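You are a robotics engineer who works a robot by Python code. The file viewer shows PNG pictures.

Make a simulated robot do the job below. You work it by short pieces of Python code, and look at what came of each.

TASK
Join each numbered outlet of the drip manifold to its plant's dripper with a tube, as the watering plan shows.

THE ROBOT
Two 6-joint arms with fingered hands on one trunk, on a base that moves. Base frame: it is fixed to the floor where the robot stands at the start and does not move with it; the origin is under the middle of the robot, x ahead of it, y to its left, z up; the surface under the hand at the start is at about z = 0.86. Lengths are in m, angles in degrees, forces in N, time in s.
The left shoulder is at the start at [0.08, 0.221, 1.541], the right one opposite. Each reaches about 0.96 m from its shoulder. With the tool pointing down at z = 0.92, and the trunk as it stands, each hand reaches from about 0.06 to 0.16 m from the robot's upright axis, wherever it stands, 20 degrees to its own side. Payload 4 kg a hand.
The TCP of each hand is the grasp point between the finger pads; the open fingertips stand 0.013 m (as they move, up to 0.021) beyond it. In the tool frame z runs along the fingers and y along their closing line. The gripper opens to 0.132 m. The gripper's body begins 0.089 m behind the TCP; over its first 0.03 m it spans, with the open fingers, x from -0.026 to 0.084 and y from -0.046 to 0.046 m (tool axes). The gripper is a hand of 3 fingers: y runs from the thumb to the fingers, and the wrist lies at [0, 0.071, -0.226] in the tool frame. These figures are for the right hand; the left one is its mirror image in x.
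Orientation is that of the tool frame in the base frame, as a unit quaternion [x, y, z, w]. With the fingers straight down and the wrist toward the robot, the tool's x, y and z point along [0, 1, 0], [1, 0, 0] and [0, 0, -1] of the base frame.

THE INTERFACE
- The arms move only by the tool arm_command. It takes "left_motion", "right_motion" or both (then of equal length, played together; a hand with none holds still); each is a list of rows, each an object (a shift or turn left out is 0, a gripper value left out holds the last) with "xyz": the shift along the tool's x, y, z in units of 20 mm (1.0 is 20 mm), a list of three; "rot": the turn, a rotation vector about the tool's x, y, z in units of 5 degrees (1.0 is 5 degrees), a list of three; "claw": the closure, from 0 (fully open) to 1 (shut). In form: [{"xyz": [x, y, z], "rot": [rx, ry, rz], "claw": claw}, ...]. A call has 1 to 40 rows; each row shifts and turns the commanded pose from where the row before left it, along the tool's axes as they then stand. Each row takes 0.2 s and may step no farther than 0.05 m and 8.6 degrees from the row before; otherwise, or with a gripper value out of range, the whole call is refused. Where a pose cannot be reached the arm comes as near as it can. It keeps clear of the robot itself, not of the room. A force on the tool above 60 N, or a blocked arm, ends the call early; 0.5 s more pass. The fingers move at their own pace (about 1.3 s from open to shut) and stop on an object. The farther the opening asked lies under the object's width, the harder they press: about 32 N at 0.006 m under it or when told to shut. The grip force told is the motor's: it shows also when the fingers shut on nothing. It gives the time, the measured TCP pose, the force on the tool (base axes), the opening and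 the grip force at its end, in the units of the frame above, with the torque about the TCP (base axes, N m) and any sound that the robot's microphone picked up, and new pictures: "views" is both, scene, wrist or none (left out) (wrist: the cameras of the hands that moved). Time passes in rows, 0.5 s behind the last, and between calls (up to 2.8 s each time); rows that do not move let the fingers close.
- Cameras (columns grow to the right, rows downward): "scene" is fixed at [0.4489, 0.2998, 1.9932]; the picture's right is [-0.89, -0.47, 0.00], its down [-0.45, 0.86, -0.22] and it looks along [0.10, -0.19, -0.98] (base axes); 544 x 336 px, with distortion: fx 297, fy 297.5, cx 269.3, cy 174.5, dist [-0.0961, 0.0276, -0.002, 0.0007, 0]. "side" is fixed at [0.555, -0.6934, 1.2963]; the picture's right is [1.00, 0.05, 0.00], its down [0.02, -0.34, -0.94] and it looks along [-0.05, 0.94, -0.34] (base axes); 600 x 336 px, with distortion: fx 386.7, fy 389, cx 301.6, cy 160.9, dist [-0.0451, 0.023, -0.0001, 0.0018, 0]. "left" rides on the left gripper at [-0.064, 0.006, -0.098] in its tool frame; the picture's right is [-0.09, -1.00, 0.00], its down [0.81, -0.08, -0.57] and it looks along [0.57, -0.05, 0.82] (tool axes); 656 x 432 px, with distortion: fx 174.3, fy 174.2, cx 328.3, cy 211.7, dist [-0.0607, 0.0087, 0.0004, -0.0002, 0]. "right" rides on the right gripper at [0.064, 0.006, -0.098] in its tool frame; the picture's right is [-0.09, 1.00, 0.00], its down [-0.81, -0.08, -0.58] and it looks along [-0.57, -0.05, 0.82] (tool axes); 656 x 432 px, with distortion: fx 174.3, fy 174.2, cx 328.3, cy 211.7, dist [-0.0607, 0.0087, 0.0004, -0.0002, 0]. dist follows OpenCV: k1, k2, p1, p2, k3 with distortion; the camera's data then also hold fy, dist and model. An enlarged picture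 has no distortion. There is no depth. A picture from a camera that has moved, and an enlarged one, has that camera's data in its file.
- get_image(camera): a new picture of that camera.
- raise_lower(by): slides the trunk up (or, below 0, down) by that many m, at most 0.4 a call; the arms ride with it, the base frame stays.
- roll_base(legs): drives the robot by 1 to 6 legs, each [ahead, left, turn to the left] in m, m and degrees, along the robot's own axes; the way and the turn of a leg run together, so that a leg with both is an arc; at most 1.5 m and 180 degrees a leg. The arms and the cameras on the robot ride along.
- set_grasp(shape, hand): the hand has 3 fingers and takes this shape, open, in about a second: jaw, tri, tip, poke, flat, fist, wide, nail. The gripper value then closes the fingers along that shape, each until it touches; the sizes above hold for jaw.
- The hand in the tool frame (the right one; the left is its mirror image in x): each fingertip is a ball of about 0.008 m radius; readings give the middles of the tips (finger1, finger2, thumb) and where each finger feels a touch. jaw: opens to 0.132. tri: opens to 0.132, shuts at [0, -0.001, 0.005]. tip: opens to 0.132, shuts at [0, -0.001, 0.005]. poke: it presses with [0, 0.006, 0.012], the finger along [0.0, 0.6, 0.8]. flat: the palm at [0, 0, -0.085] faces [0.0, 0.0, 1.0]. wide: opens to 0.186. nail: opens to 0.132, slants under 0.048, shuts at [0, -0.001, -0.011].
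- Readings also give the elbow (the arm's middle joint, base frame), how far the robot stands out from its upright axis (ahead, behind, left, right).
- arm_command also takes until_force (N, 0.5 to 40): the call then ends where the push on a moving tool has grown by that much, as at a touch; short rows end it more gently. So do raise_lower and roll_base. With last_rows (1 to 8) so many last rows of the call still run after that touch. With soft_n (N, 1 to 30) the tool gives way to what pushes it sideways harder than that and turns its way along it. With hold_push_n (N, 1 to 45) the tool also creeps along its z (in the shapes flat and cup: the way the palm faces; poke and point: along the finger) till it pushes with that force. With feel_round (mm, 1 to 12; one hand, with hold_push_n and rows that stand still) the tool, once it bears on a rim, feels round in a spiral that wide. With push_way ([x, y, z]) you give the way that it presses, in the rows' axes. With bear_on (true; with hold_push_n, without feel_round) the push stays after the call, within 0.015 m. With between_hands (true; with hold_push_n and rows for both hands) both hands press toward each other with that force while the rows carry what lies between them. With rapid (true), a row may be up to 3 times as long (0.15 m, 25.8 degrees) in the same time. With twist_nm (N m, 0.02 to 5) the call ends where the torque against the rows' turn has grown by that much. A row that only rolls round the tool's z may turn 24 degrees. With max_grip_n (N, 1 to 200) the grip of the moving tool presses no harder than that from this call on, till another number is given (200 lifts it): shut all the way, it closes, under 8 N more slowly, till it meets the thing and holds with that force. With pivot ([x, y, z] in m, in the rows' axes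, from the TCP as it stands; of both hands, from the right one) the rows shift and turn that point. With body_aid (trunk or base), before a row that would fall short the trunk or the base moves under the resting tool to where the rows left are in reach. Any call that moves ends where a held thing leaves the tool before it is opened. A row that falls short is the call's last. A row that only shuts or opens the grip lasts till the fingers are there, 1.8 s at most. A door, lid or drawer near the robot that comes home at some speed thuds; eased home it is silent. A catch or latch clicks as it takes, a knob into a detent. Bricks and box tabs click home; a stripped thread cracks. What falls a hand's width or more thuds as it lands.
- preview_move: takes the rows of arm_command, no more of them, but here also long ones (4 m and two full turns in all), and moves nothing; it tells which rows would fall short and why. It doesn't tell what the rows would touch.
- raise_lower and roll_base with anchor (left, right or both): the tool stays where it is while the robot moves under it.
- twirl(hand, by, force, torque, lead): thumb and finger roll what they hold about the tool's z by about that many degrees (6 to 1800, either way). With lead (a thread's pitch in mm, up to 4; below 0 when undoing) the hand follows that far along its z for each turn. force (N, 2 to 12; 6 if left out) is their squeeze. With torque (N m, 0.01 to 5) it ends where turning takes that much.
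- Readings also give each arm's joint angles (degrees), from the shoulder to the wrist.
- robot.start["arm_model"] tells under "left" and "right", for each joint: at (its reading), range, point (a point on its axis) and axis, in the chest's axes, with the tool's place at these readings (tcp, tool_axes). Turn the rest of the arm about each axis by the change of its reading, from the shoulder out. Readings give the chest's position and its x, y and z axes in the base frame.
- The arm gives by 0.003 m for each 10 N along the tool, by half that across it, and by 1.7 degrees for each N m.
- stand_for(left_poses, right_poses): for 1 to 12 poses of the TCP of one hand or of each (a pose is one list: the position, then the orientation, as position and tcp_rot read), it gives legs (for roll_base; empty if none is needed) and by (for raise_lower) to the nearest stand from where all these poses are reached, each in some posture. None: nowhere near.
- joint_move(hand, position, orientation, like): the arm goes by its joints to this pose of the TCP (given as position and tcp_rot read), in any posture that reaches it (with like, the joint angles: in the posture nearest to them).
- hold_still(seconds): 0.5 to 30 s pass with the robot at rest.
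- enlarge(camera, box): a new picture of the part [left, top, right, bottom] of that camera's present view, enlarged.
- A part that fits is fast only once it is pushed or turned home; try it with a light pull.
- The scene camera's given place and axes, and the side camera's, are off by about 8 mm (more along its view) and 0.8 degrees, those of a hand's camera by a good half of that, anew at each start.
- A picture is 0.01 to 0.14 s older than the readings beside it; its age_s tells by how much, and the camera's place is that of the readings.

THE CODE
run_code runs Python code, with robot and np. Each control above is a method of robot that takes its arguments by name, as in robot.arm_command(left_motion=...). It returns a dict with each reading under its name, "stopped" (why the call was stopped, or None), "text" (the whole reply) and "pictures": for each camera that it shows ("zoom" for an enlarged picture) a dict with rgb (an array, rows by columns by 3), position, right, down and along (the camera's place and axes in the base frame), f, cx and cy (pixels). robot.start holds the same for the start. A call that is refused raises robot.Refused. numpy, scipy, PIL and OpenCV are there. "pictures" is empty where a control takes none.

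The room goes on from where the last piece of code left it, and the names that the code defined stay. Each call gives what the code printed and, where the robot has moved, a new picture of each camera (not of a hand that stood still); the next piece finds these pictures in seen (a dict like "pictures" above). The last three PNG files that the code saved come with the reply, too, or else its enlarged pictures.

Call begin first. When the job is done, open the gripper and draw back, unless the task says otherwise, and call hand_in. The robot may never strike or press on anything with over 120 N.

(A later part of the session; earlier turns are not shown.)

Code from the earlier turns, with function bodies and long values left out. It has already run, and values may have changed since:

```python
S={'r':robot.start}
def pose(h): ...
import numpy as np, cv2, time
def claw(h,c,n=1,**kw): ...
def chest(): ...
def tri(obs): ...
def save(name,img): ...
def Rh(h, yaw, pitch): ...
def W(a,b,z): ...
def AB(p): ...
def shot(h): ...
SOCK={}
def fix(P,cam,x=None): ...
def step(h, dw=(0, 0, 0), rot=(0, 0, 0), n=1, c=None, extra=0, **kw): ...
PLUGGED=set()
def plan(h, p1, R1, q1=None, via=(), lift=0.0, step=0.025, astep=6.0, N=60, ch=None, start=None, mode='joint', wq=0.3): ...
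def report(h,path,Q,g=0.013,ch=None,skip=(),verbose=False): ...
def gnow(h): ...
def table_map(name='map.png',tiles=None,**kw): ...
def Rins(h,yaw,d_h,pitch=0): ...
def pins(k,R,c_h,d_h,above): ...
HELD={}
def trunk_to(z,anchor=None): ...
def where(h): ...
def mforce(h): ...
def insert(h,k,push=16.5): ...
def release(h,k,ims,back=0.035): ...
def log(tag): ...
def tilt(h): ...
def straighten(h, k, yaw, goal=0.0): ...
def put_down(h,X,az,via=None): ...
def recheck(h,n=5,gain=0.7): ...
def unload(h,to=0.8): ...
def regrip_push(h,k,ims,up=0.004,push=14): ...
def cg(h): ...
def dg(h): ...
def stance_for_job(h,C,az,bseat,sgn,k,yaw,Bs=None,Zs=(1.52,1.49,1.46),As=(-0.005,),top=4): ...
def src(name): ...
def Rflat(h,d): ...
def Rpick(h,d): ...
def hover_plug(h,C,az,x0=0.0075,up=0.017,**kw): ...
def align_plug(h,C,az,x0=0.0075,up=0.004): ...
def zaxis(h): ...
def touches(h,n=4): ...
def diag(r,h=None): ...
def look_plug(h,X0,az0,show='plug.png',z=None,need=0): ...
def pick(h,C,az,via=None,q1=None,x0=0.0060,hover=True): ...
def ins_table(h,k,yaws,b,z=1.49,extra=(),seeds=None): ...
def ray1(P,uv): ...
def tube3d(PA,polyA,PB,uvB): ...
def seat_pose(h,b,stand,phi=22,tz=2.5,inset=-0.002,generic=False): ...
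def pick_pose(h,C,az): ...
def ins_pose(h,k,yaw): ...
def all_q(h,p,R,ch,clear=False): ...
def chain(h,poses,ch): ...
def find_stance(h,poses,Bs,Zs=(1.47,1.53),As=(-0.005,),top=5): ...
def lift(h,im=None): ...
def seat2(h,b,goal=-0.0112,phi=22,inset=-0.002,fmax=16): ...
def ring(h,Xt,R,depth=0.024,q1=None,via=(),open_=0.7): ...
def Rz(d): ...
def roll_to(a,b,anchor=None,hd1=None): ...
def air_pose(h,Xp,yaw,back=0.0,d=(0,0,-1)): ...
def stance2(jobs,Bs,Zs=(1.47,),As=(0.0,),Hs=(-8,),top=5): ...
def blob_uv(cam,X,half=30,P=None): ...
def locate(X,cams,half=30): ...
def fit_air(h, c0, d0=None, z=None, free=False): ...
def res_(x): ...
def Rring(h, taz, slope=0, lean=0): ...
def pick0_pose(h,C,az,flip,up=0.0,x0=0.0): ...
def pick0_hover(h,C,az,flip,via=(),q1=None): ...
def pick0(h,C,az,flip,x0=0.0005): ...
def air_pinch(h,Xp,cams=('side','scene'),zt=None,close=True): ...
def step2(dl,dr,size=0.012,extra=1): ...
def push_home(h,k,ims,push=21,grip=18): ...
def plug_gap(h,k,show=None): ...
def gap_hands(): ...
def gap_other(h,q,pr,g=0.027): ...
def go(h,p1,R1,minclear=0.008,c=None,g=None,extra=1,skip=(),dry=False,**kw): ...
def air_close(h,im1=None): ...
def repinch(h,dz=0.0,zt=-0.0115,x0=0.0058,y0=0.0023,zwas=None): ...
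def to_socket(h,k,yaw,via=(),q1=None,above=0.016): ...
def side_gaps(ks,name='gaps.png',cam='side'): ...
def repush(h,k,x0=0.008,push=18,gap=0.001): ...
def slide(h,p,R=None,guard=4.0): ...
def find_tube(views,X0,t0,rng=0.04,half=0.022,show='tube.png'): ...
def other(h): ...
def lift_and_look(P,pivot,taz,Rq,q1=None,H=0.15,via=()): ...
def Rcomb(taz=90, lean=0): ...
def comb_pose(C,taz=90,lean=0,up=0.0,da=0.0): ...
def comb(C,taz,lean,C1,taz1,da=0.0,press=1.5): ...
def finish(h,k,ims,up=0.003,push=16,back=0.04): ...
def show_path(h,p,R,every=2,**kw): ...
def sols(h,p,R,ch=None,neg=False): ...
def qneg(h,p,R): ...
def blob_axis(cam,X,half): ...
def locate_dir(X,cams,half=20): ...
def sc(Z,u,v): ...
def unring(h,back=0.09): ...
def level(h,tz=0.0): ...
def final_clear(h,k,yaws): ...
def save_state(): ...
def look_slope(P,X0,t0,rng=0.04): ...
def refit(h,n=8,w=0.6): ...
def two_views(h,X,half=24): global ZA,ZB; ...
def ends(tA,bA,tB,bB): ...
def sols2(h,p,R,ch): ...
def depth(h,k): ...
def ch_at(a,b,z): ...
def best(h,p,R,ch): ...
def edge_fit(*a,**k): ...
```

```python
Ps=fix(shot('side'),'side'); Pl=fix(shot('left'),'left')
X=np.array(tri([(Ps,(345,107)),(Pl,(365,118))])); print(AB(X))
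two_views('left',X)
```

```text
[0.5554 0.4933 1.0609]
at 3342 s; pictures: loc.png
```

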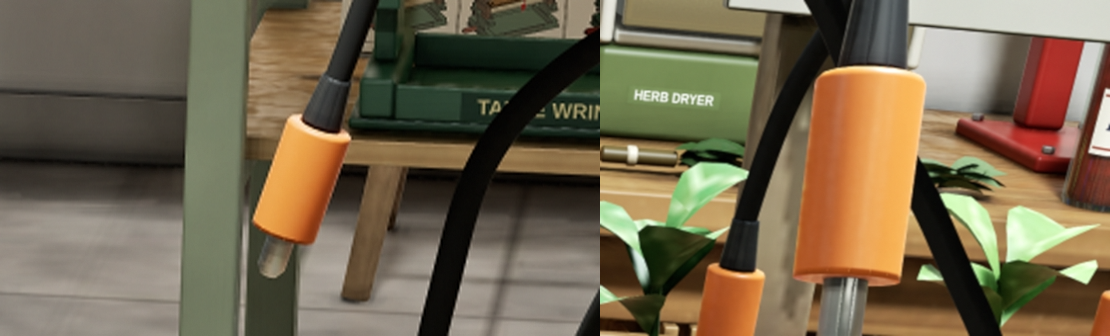

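```python
X,dd=ends((319,127),(284,230),(871,77),(847,275))
claw('left',.76,n=2)
pa,Ra=air_pose('left',X,-15,back=.05,d=dd)
go('left',pa,Ra,step=.03,astep=8,dry=True)
pa2,Ra2=air_pose('left',X,-15,back=0,d=dd); print(best('left',pa2,Ra2,chest()))
```

```text
plug [0.556  0.4918 1.0594] [-0.27  0.01 -0.96] len 21.3 tilt 16
[0.43  0.549 1.02 ] z [ 0.96 -0.27 -0.04] [-26 -25 113  92 -30  -2] (0.1167, 'table', 'wrist')
[0.442 0.541 1.027] z [ 0.95 -0.29 -0.06] [-25 -23 113  86 -33   6] (0.1217, 'table', 'wrist')
[0.454 0.534 1.035] z [ 0.95 -0.31 -0.09] [-25 -21 114  79 -34  15] (0.1306, 'table', 'wrist')
[0.466 0.527 1.042] z [ 0.94 -0.32 -0.12] [-25 -19 115  73 -36  23] (0.1427, 'table', 'wrist')
[0.478 0.52  1.05 ] z [ 0.93 -0.32 -0.16] [-25 -17 116  67 -37  31] (0.1572, 'table', 'wrist')
[0.49  0.512 1.057] z [ 0.93 -0.31 -0.19] [-26 -14 116  60 -38  39] (0.1732, 'table', 'wrist')
[0.503 0.505 1.064] z [ 0.93 -0.29 -0.22] [-28 -12 117  54 -39  47] (0.183, 'po2', 'tip')
[0.515 0.498 1.072] z [ 0.93 -0.27 -0.26] [-29  -9 117  47 -39  56] (0.1772, 'po2', 'tip')
[0.521 0.494 1.076] z [ 0.93 -0.25 -0.27] [-30  -8 116  43 -40  60] (0.1748, 'po2', 'tip')
rows 8 start (0.1167, 'table', 'wrist') min (0.1217, 'table', 'wrist') at 1 end (0.1748, 'po2', 'tip') margin 30 q [-30  -8 116  43 -40  60]
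every row is in reach
left fingertips at the last pose, as now bent (base frame): [[0.584, 0.443, 1.09], [0.577, 0.444, 1.067], [0.567, 0.396, 1.08]]
(21.1, [-28, 0, 0, 106, 48, -39, 55])
at 3346 s; pictures: scene, left, side
```

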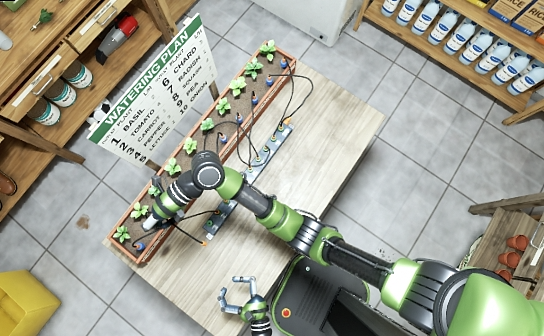

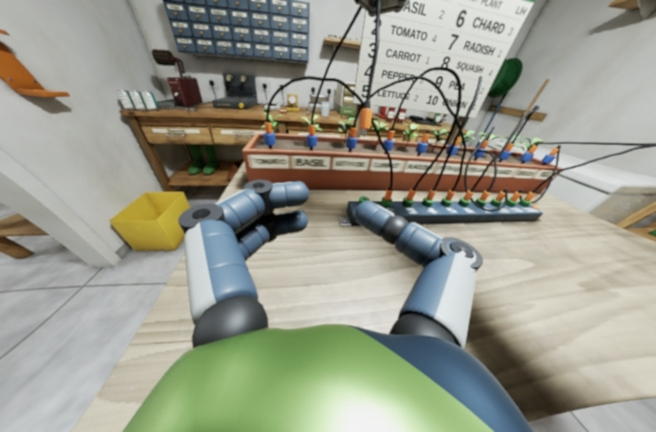

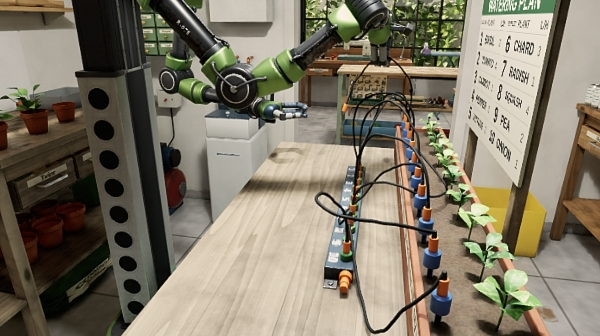

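```python
go('left',pa,Ra,step=.012,extra=3)
air_pinch('left',X,cams=None)
refit('left')
print(HELD['left'])
```

```text
rows 10 start (0.1167, 'table', 'wrist') min (0.1201, 'table', 'wrist') at 1 end (0.1748, 'po2', 'tip') margin 30 q [-30  -8 116  43 -40  60]
  air: c [ 5.9  2.1 39.4] tilt y,z [ 0.3 -0.1] [29, 40, 21] rms 0.37
  air: c [ 5.5  2.1 38.9] tilt y,z [0.3 0.3] [29, 40, 21] rms 0.32
  air: c [  7.4   2.8 -11.5] tilt y,z [ 0.4 -1.8] [29, 35, 21] rms 0.70
  air: c [  6.    2.8 -13. ] tilt y,z [ 0.2 -0.1] [29, 37, 21] rms 0.40
  size says dz [-0.5 -1.5]
  air: c [  5.7   1.4 -11.5] tilt y,z [ 0.2 -1.1] [29, 37, 20] rms 0.54
  light [[-10.8, 5.1, -10.5], [11.1, 6.0, -9.9], [-0.4, -6.0, -10.9]]
  touches [[-11.1, 5.0, -11.1], [11.1, 7.2, -11.1], [-0.0, -6.0, -11.8]] axis z -11.4 gap 0.0061
  air: c [  5.9   0.6 -11.4] tilt y,z [-2.9 -1.3] [23, 9, 21] rms 0.46
  air: c [  5.8   0.6 -11.5] tilt y,z [-2.8 -1.2] [23, 10, 21] rms 0.42
  air: c [  5.7   0.6 -11.6] tilt y,z [-2.9 -1. ] [24, 10, 21] rms 0.44
  refit z -11.5 [-11.0, -10.9, -11.9] gap 0.0061
(array([ 0.0057,  0.0006, -0.0116]), array([ 0.9986, -0.05  , -0.0174]))
at 3372 s; pictures: scene, left, side, air.png
```

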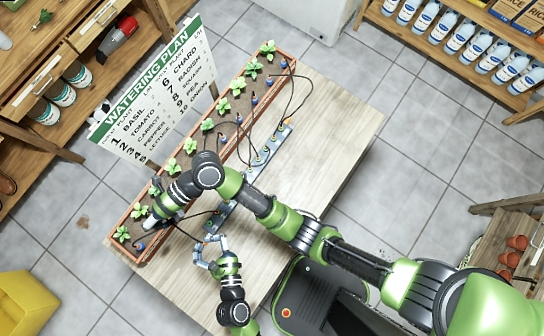

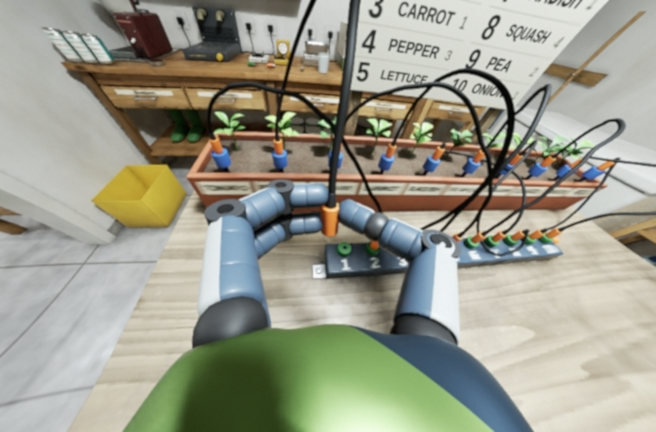

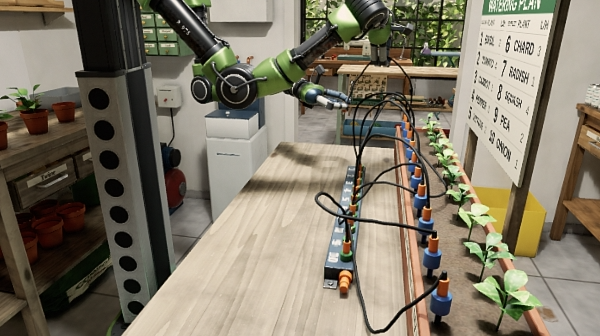

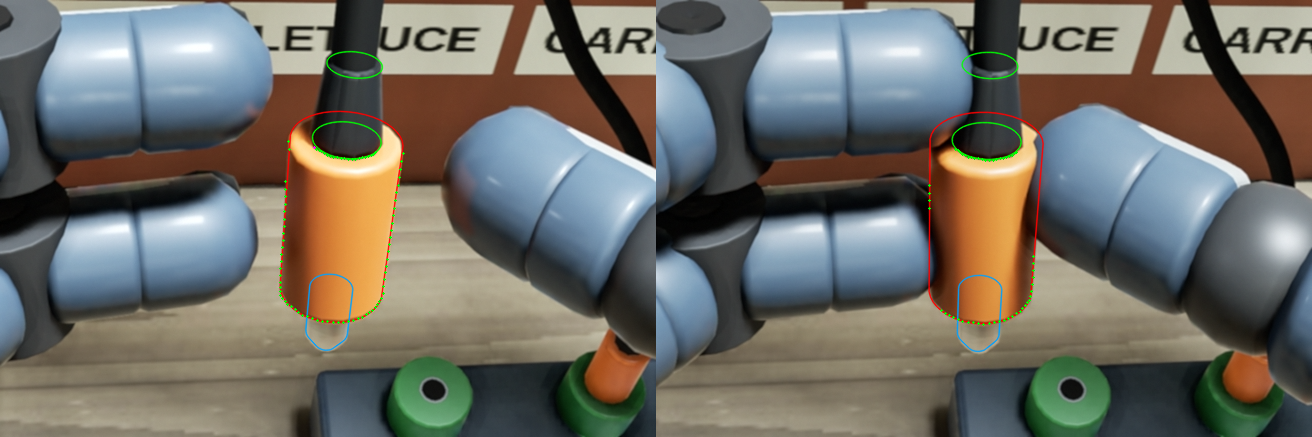

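```python
pr=pose('right')[0]
slide('right',pr+W(-.003,-.005,-.005),Rring('right',-16,0,17),guard=2)
print(S['r']['right_joint angles'])
unring('right')
print(touches('left',2))
```

```text
slide None [-0.1  0.1 -0.9] [0.658 0.499 1.184] []
[-1.8, 41.1, 0.0, 91.2, 49.2, -95.7, 138.0]
  unring None [-0.7, 0.0, -0.5]
  unring None [0.5, -0.6, -0.5]
[[-11.2   4.7 -11.7]
 [ 10.8   7.  -10.8]
 [ -0.2  -6.  -12.2]]
at 3387 s; pictures: scene, right, side
```

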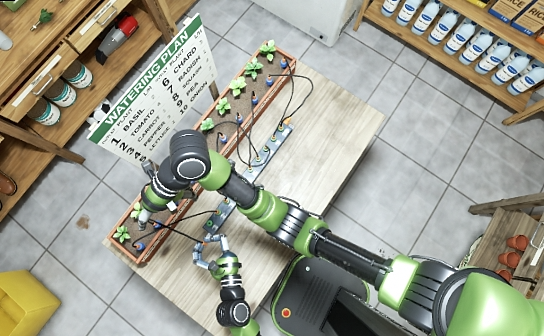

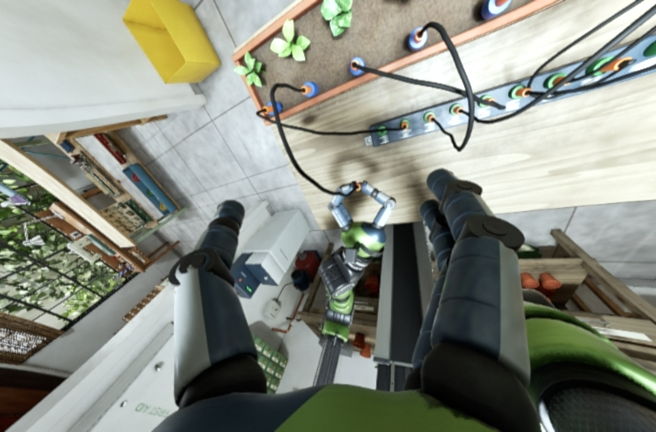

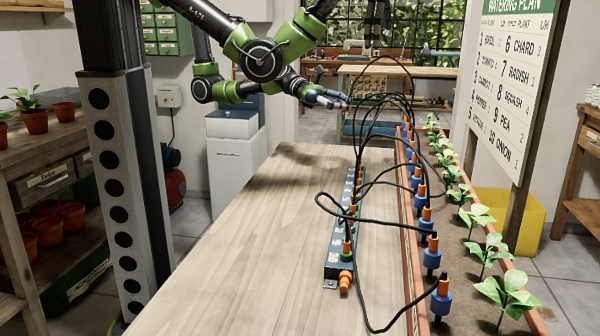

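```python
claw('right',.7,n=4)
pk=W(.55,.20,1.28); Rk=Rh('right',-15,40)
go('right',pk,Rk,q1=qneg('right',pk,Rk),via=[W(.61,.40,1.28)])
c,d=HELD['left']
for yaw in (-14,):
    Ri=Rins('left',yaw,d); go('left',pins('o1',Ri,c,d,.016),Ri,via=[W(.585,.46,1.0)],step=.03,astep=8,dry=True)
    path,Q=plan('left',pins('o1',Ri,c,d,-.012),Ri,via=[W(.585,.46,1.0)],step=.03); report('left',path,Q,gnow('left'),verbose=False)
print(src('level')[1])
```

```text
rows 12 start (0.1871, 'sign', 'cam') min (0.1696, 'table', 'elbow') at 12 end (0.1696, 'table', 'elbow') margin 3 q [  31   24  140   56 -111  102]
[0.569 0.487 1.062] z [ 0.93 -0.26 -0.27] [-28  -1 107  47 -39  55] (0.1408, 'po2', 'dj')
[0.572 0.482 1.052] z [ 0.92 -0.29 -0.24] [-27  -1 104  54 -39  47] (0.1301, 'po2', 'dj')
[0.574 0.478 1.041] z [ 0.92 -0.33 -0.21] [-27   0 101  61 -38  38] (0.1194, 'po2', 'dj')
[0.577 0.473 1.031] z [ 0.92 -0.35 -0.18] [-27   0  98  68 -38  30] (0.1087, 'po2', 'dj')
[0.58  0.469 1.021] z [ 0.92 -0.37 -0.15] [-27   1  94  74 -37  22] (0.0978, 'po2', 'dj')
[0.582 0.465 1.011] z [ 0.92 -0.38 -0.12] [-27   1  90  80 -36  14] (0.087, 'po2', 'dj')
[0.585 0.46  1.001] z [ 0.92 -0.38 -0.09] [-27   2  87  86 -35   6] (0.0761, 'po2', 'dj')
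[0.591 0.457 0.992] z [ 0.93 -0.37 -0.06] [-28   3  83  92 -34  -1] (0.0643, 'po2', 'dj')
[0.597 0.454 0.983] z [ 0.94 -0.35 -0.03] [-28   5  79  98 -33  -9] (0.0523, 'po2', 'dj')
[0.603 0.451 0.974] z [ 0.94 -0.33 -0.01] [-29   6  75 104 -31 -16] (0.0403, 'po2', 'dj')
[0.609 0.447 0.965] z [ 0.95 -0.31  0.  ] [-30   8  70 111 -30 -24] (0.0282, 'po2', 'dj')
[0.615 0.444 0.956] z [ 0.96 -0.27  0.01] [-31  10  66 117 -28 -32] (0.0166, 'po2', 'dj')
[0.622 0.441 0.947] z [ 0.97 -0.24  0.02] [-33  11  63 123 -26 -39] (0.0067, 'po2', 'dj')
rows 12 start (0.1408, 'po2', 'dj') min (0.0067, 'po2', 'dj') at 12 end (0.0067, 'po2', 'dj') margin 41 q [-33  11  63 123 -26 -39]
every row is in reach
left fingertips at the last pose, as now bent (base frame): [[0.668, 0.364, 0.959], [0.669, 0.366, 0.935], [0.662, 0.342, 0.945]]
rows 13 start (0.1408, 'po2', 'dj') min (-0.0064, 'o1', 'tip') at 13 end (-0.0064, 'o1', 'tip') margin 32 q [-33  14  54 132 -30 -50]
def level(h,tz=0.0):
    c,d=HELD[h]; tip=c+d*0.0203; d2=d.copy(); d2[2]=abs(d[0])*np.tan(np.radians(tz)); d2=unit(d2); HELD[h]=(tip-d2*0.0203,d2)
at 3393 s; pictures: scene, right, side
```

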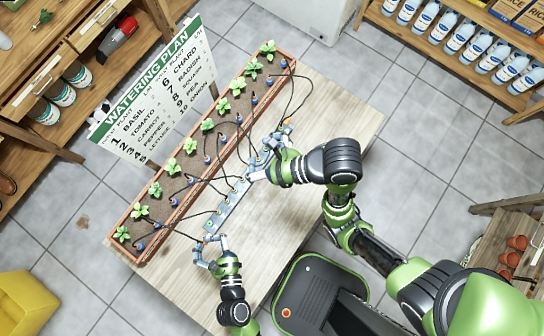

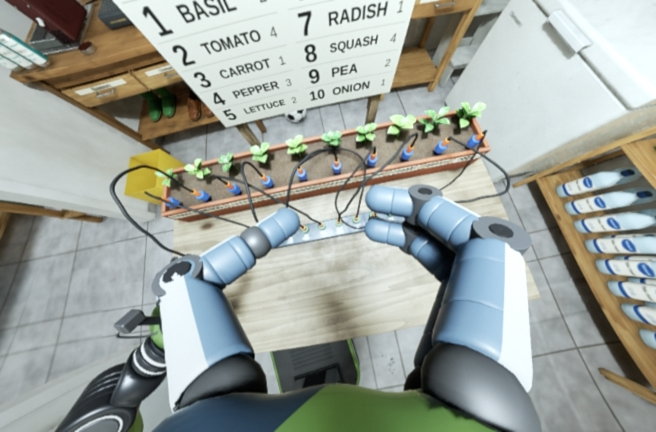

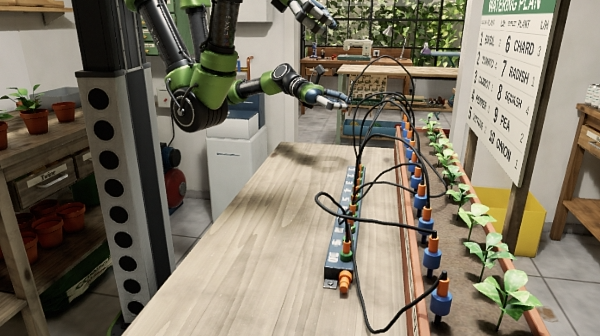

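```python
im=to_socket('left','o1',-13,via=[W(.58,.46,.985)])
refit('left')
r=step('left',extra=3); print(HELD['left'],AB(mforce('left')),S['r']['left_joint angles'])
save('sock.png',im)
```

```text
rows 14 start (0.1408, 'po2', 'dj') min (0.0061, 'po2', 'dj') at 14 end (0.0061, 'po2', 'dj') margin 39 q [-33  12  63 125 -25 -41]
  air: c [  5.8   0.5 -11.6] tilt y,z [-3. -1.] [25, 15, 21] rms 0.43
  air: c [  5.8   0.6 -11.6] tilt y,z [-2.9 -0.7] [25, 15, 21] rms 0.43
  refit z -11.5 [-10.9, -11.1, -12.0] gap 0.0062
(array([ 0.0058,  0.0006, -0.0116]), array([ 0.9986, -0.0509, -0.0116])) [-0.0366  0.0454  0.05  ] [-33.0, 11.4, 0.0, 62.6, 125.1, -24.7, -40.9]
at 3405 s; pictures: scene, left, side, sock.png
```

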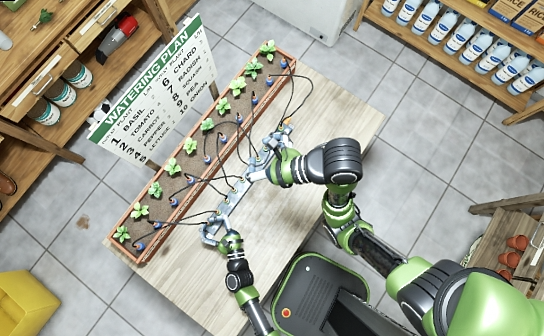

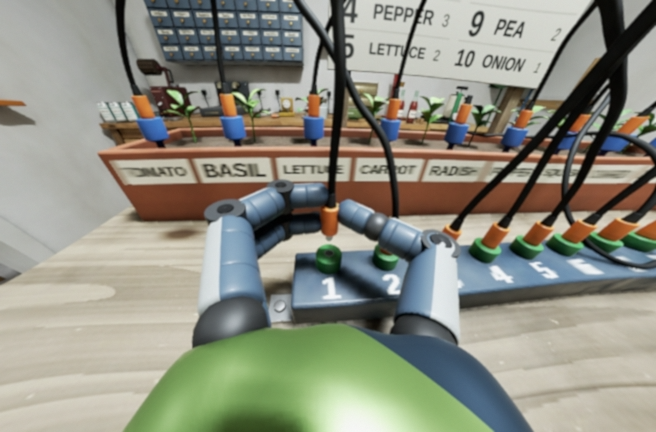

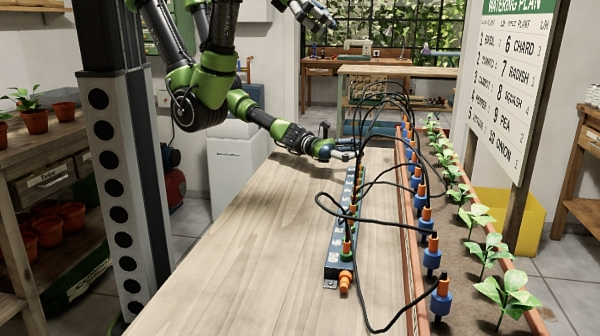

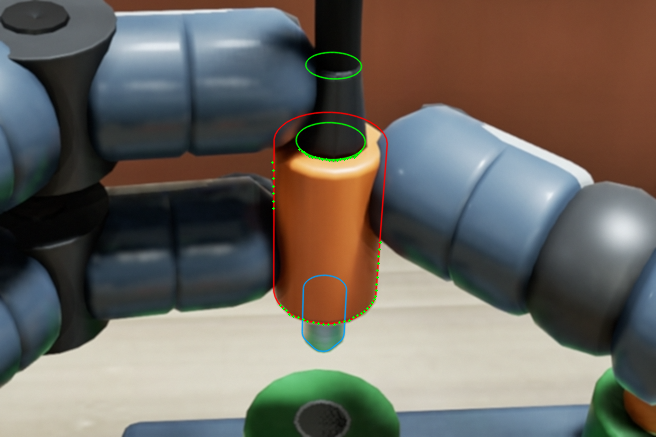

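```python
level('left',1.5)
ims=insert('left','o1')
r=step('left',extra=3); F=mforce('left'); print(depth('left','o1'),AB(F),S['r']['left_joint angles'])
```

```text
hole-tip (a,b,z) mm [ -0.59  -0.4  -14.23] hole-known [-0.92 -0.14] rad 3.96 rms 0.02 ok lean [ 2.2 -0.3]
  hole-tip (a,b,z) mm [ 0.13 -0.44 -8.67] hole-known [-0.76 -0.33] rad 3.99 rms 0.02 ok lean [ 0.4 -0.4]
  hole-tip (a,b,z) mm [ 1.55 -0.11 -6.14] hole-known [-0.55 -0.31] rad 4.01 rms 0.04 ok lean [0.1 0.1]
  first touch: depth 1.9 mm [-0.8, 0.2, 1.7] [0.01, 0.03, 0.02] []
2.949067250091919 [-0.7393 -0.7797  0.09  ] [-32.9, 12.5, 0.0, 59.5, 125.1, -24.8, -40.3]
at 3415 s; pictures: scene, left, side, ins.png
```

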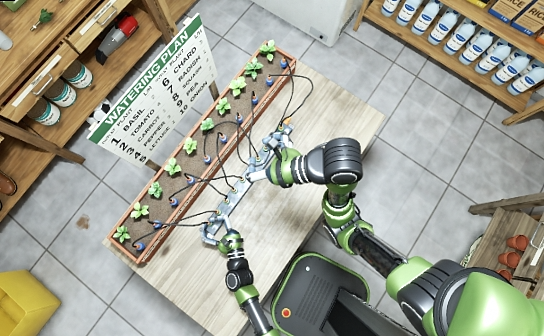

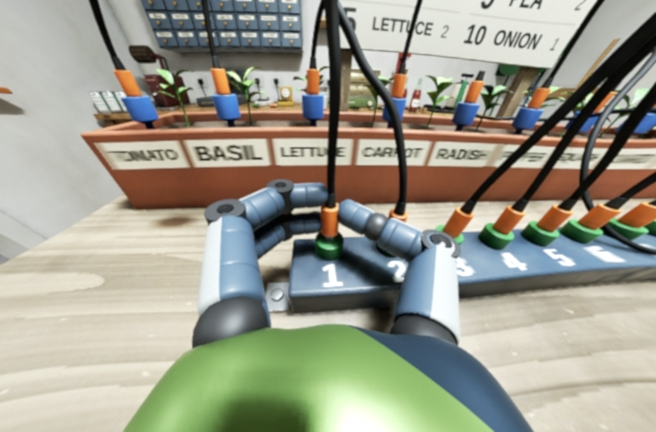

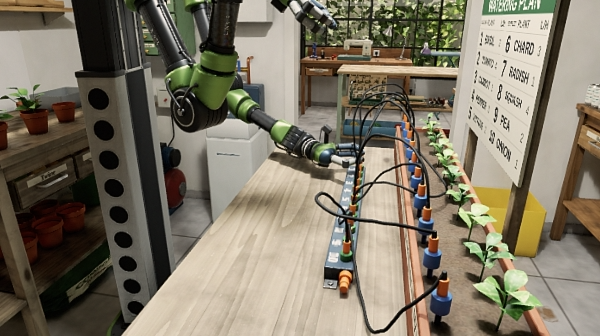

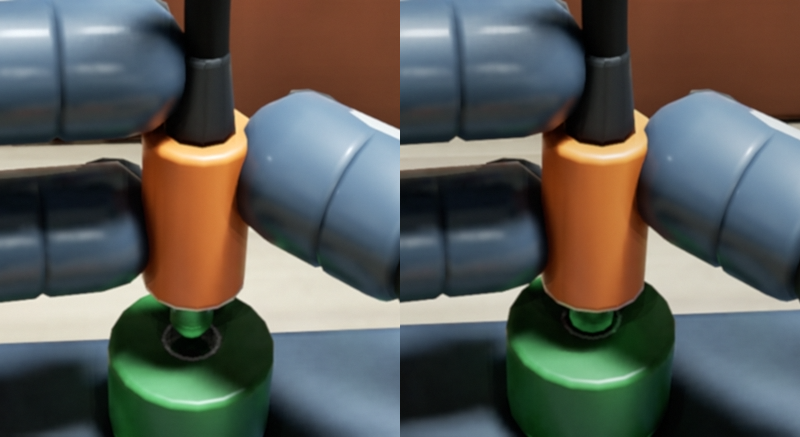

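```python
step('left',[F[0]*.0003,F[1]*.0003,0],extra=3); print(AB(mforce('left')))
ok=push_home('left','o1',ims); print(ok)
if ok: finish('left','o1',ims)
print(sorted(PLUGGED),len(PLUGGED))
```

```text
[-0.6051 -1.3063  0.08  ]
  pushed: depth 9.1 mm [-3.2, 2.1, 5.5] [0.01, 0.06, -0.06] ['heard: snap'] stopped in row 19 (left hand): the force on the tool changed by as muc
True
  pull [-1.03 -2.01 -3.2 ] []
  plug in tool [  9.4   1.8 -12. ]
  regrip [[-11.3, 5.2, -13.0], [11.2, 7.0, -11.0], [0.3, -5.5, -11.9]]
  second push [] stopped in row 11 (left hand): the force on the tool changed
  left at [ 1.54 -0.18  0.88]
  back None [1.4, 0.4, -1.3] []
['d1', 'd10', 'd2', 'd3', 'd4', 'd5', 'd6', 'd7', 'd8', 'd9', 'o1', 'o10', 'o2', 'o3', 'o4', 'o5', 'o6', 'o7', 'o8', 'o9'] 20
at 3438 s; pictures: scene, left, side, ins.png
```

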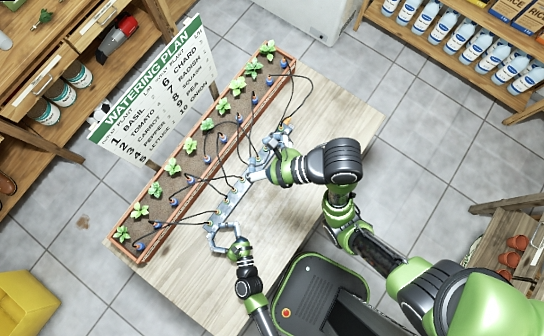

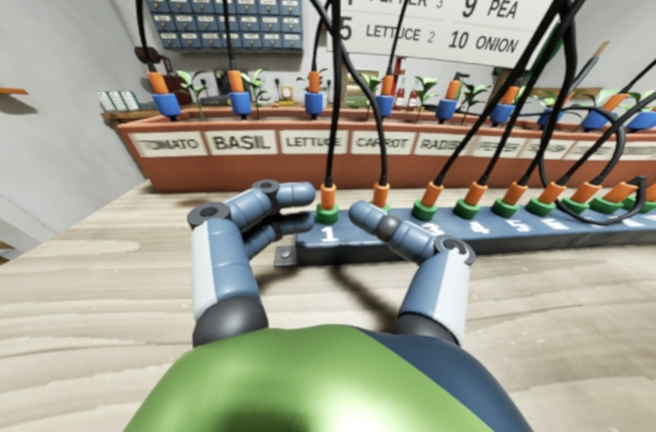

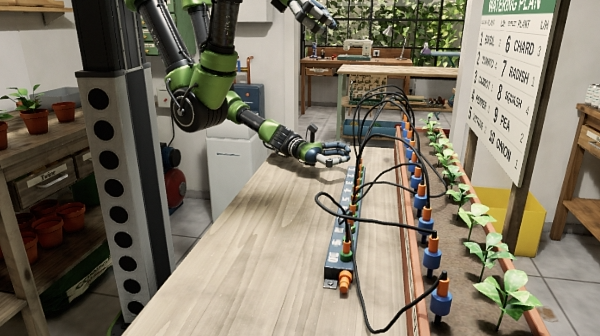

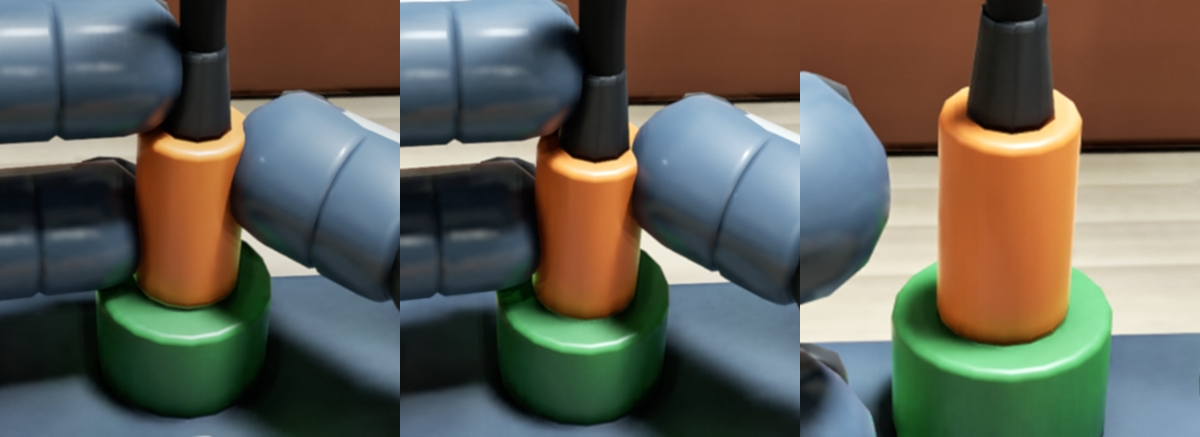

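```python
go('left',W(.47,.47,.955),Rh('left',-13,2),step=.012,extra=3)
side_gaps(['o1','o2','o3','o4','o5','d1','d2','d3','d4','d5'],cam='left')
```

```text
rows 10 start (0.0125, 'table', 'wrist') min (0.0142, 'table', 'wrist') at 1 end (0.0504, 'table', 'wrist') margin 38 q [-41 -13  92 126 -16 -36]
at 3441 s; pictures: scene, left, side, gaps.png
```

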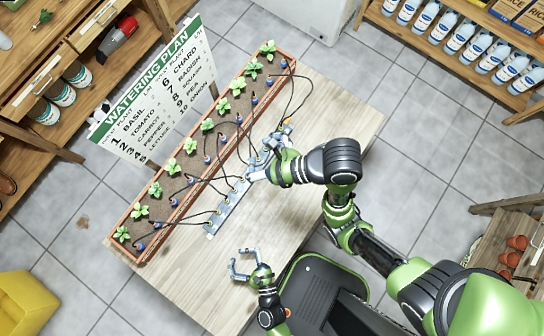

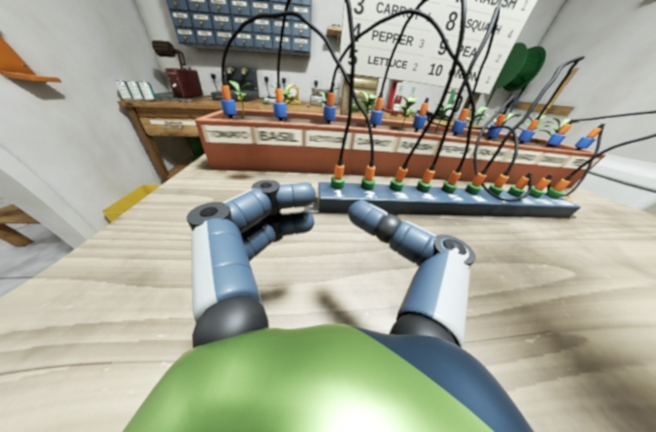

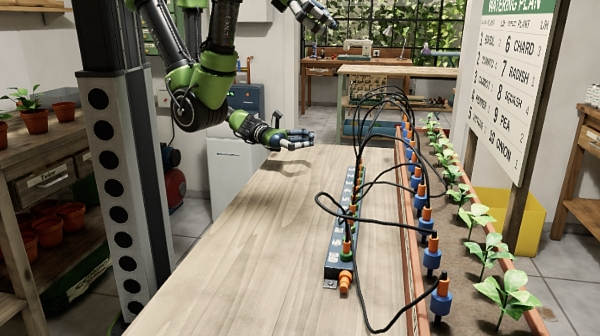

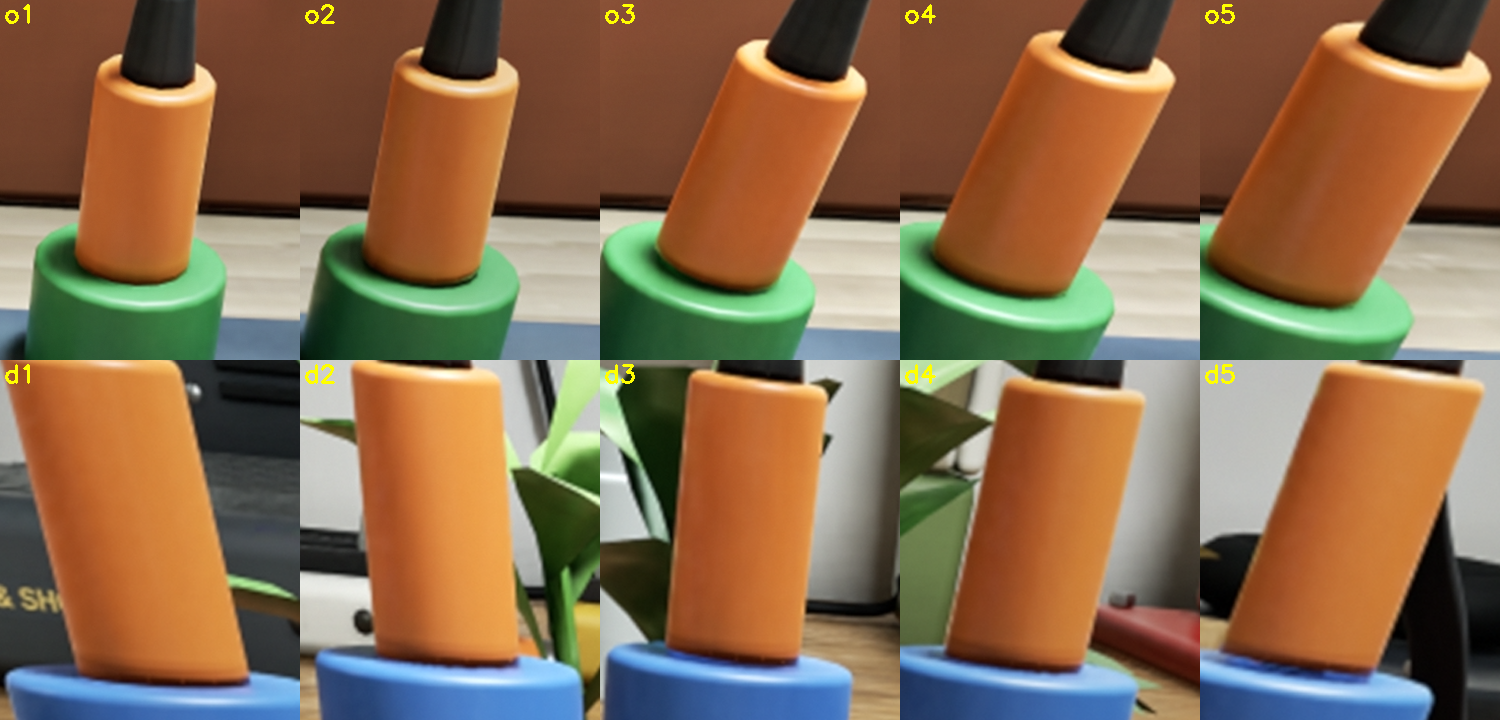

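```python
go('left',W(.45,.52,.95),Rh('left',-5,0),step=.012)
roll_to(-.05,.26,hd1=0)
print(AB(pose('left')[0]),AB(pose('right')[0]))
side_gaps(['o3','o4','o5','o6','o7','d3','d4','d5','d6','d7'],cam='left')
```

```text
rows 5 start (0.0509, 'table', 'wrist') min (0.053, 'table', 'flange') at 5 end (0.053, 'table', 'flange') margin 2 q [-41 -17  94 162 -14 -73]
base [-0.048  0.258] 0.1 None
[0.4383 0.2909 0.9492] [ 0.5349 -0.0249  1.2802]
at 3445 s; pictures: scene, right, left, side, gaps.png
```

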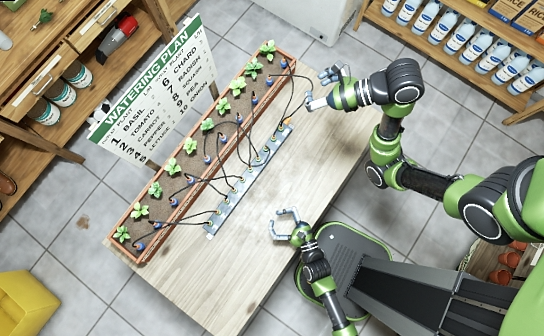

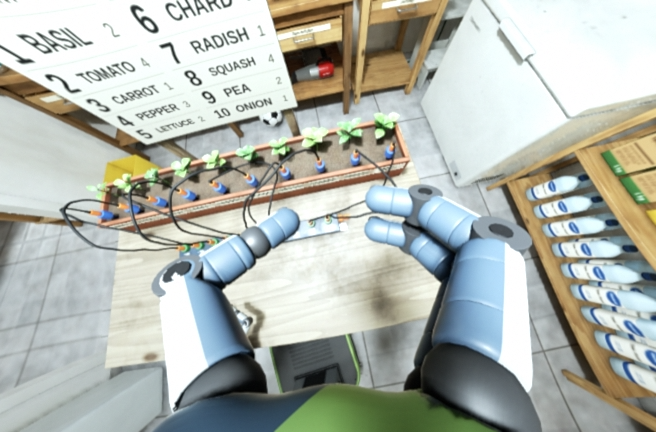

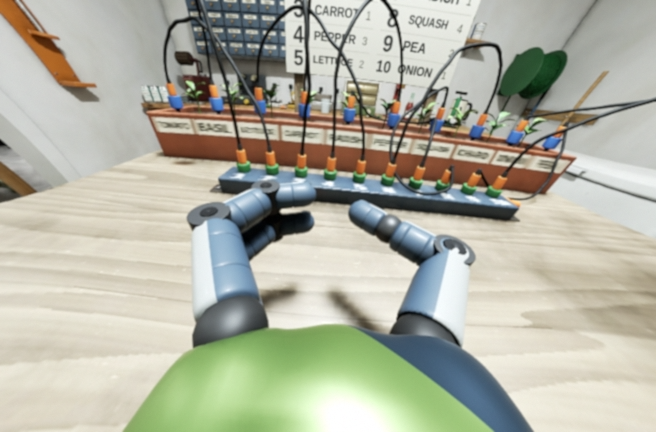

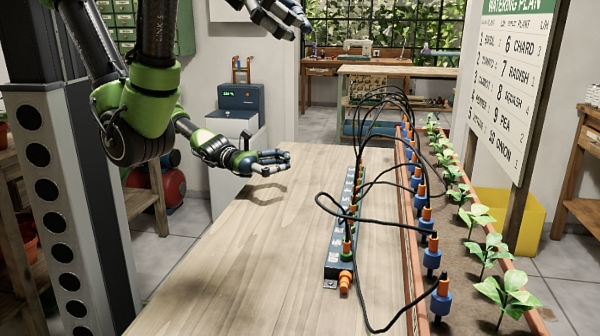

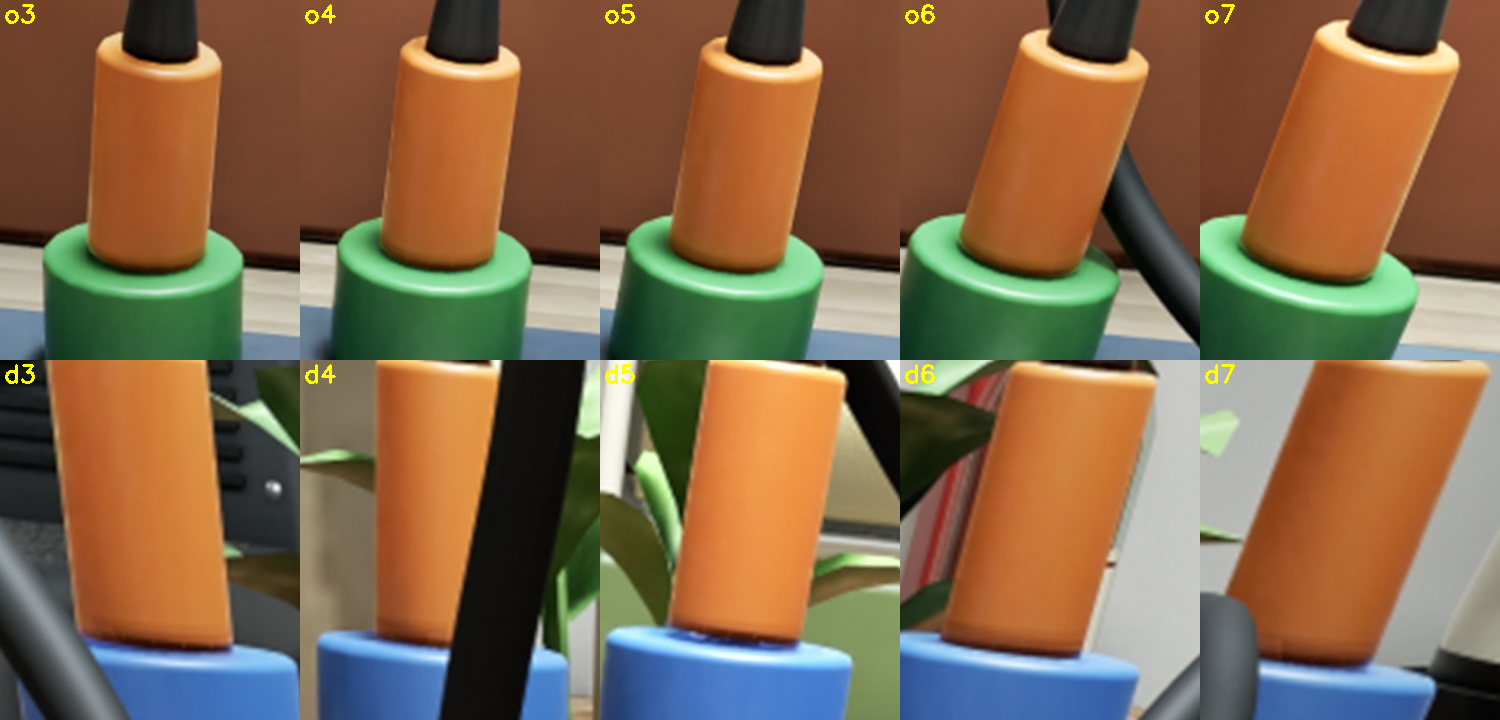

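```python
roll_to(-.05,.04,hd1=0)
print(AB(pose('left')[0]),AB(pose('right')[0]))
side_gaps(['o6','o7','o8','o9','o10','d6','d7','d8','d9','d10'],cam='left')
```

```text
base [-0.058  0.043] -0.1 None
[0.4358 0.0768 0.9504] [ 0.5314 -0.2397  1.2809]
at 3448 s; pictures: scene, right, left, side, gaps.png
```

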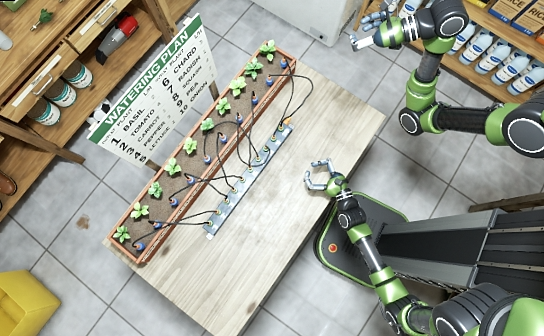

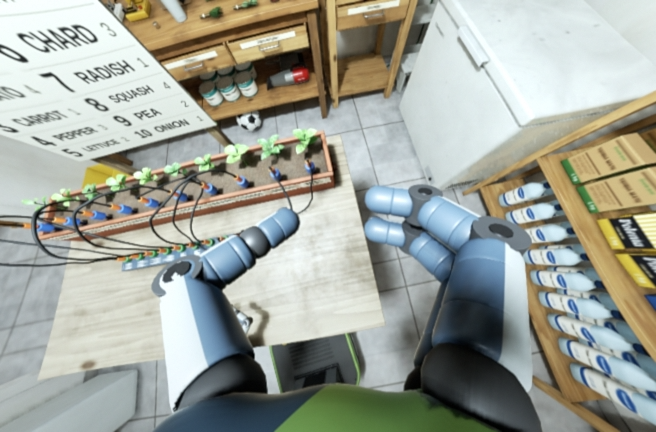

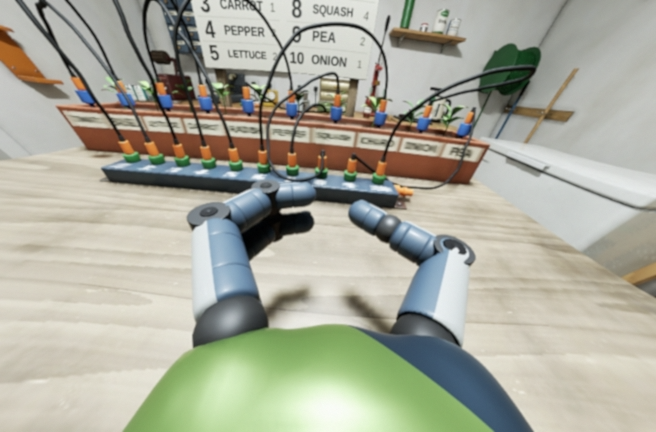

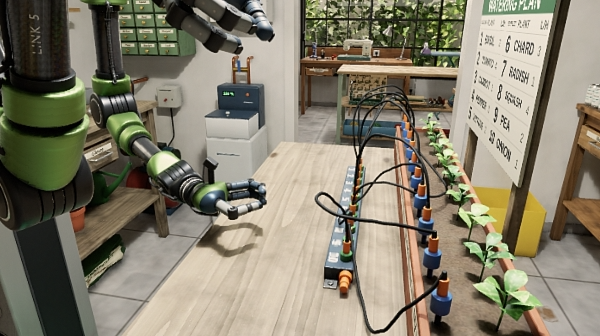

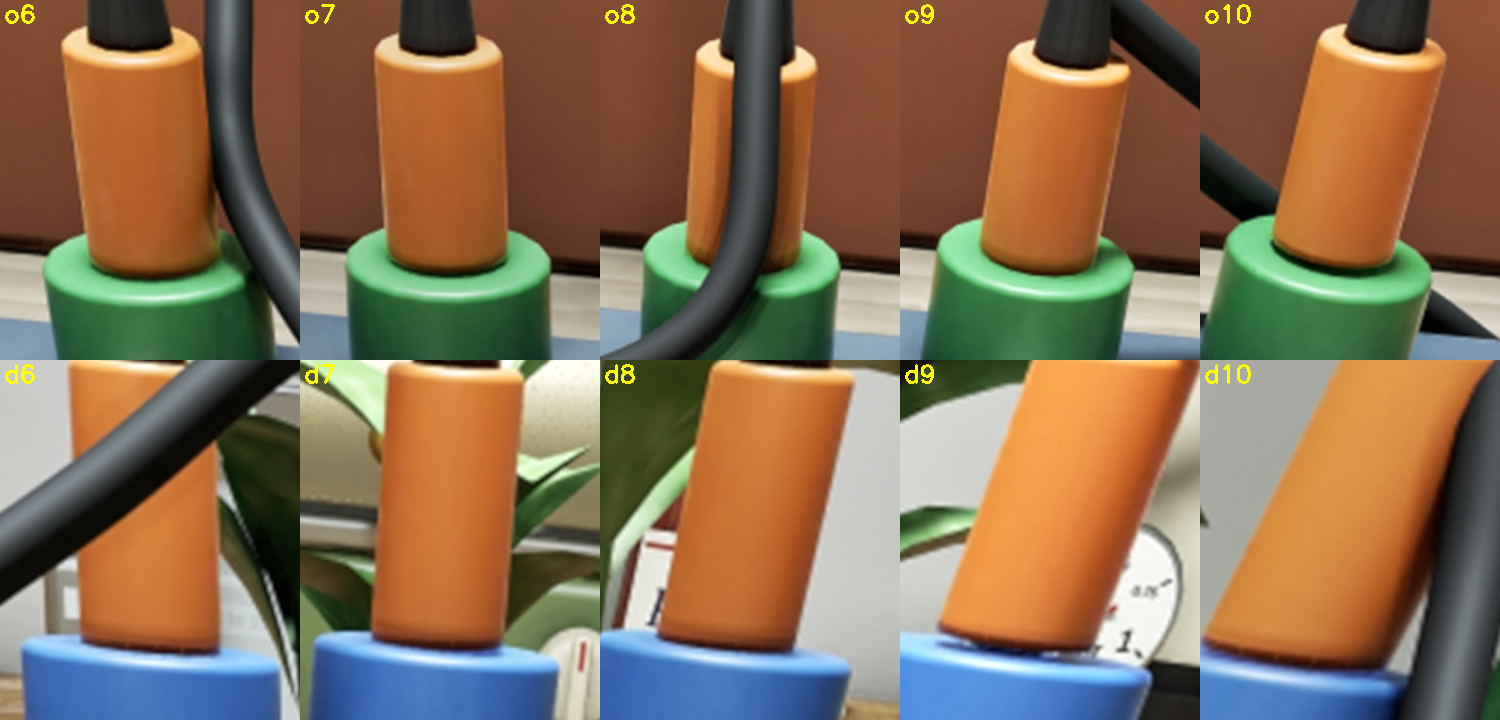

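```python
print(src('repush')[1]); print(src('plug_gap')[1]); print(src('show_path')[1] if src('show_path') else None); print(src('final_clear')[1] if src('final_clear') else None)
img,g,Zs=table_map()
```

```text
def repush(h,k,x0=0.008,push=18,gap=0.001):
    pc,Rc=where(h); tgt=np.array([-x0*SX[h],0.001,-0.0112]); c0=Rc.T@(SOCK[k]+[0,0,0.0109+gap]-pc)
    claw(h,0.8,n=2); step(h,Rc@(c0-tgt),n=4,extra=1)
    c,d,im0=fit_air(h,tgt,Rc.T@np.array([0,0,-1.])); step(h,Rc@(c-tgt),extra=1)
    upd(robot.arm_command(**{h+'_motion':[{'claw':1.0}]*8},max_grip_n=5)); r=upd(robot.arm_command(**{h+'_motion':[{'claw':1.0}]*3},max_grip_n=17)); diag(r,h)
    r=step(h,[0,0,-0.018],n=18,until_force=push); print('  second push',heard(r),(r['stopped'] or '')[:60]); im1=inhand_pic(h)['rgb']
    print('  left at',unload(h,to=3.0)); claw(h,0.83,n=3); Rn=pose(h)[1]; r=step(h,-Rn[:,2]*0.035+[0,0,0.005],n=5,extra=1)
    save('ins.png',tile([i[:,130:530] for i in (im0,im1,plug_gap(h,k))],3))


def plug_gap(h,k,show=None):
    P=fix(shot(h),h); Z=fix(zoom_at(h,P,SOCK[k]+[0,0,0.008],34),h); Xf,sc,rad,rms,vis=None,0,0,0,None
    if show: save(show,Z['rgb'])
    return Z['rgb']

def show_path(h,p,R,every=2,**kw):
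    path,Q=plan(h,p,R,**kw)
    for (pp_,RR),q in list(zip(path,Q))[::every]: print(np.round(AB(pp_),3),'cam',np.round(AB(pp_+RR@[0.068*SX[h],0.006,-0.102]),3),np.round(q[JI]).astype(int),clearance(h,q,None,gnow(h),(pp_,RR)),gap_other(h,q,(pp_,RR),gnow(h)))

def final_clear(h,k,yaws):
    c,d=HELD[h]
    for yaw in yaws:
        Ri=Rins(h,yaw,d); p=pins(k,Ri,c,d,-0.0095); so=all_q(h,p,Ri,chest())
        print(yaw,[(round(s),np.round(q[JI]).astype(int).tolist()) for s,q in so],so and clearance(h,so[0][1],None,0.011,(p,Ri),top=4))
at 3448 s; pictures: map.png
```

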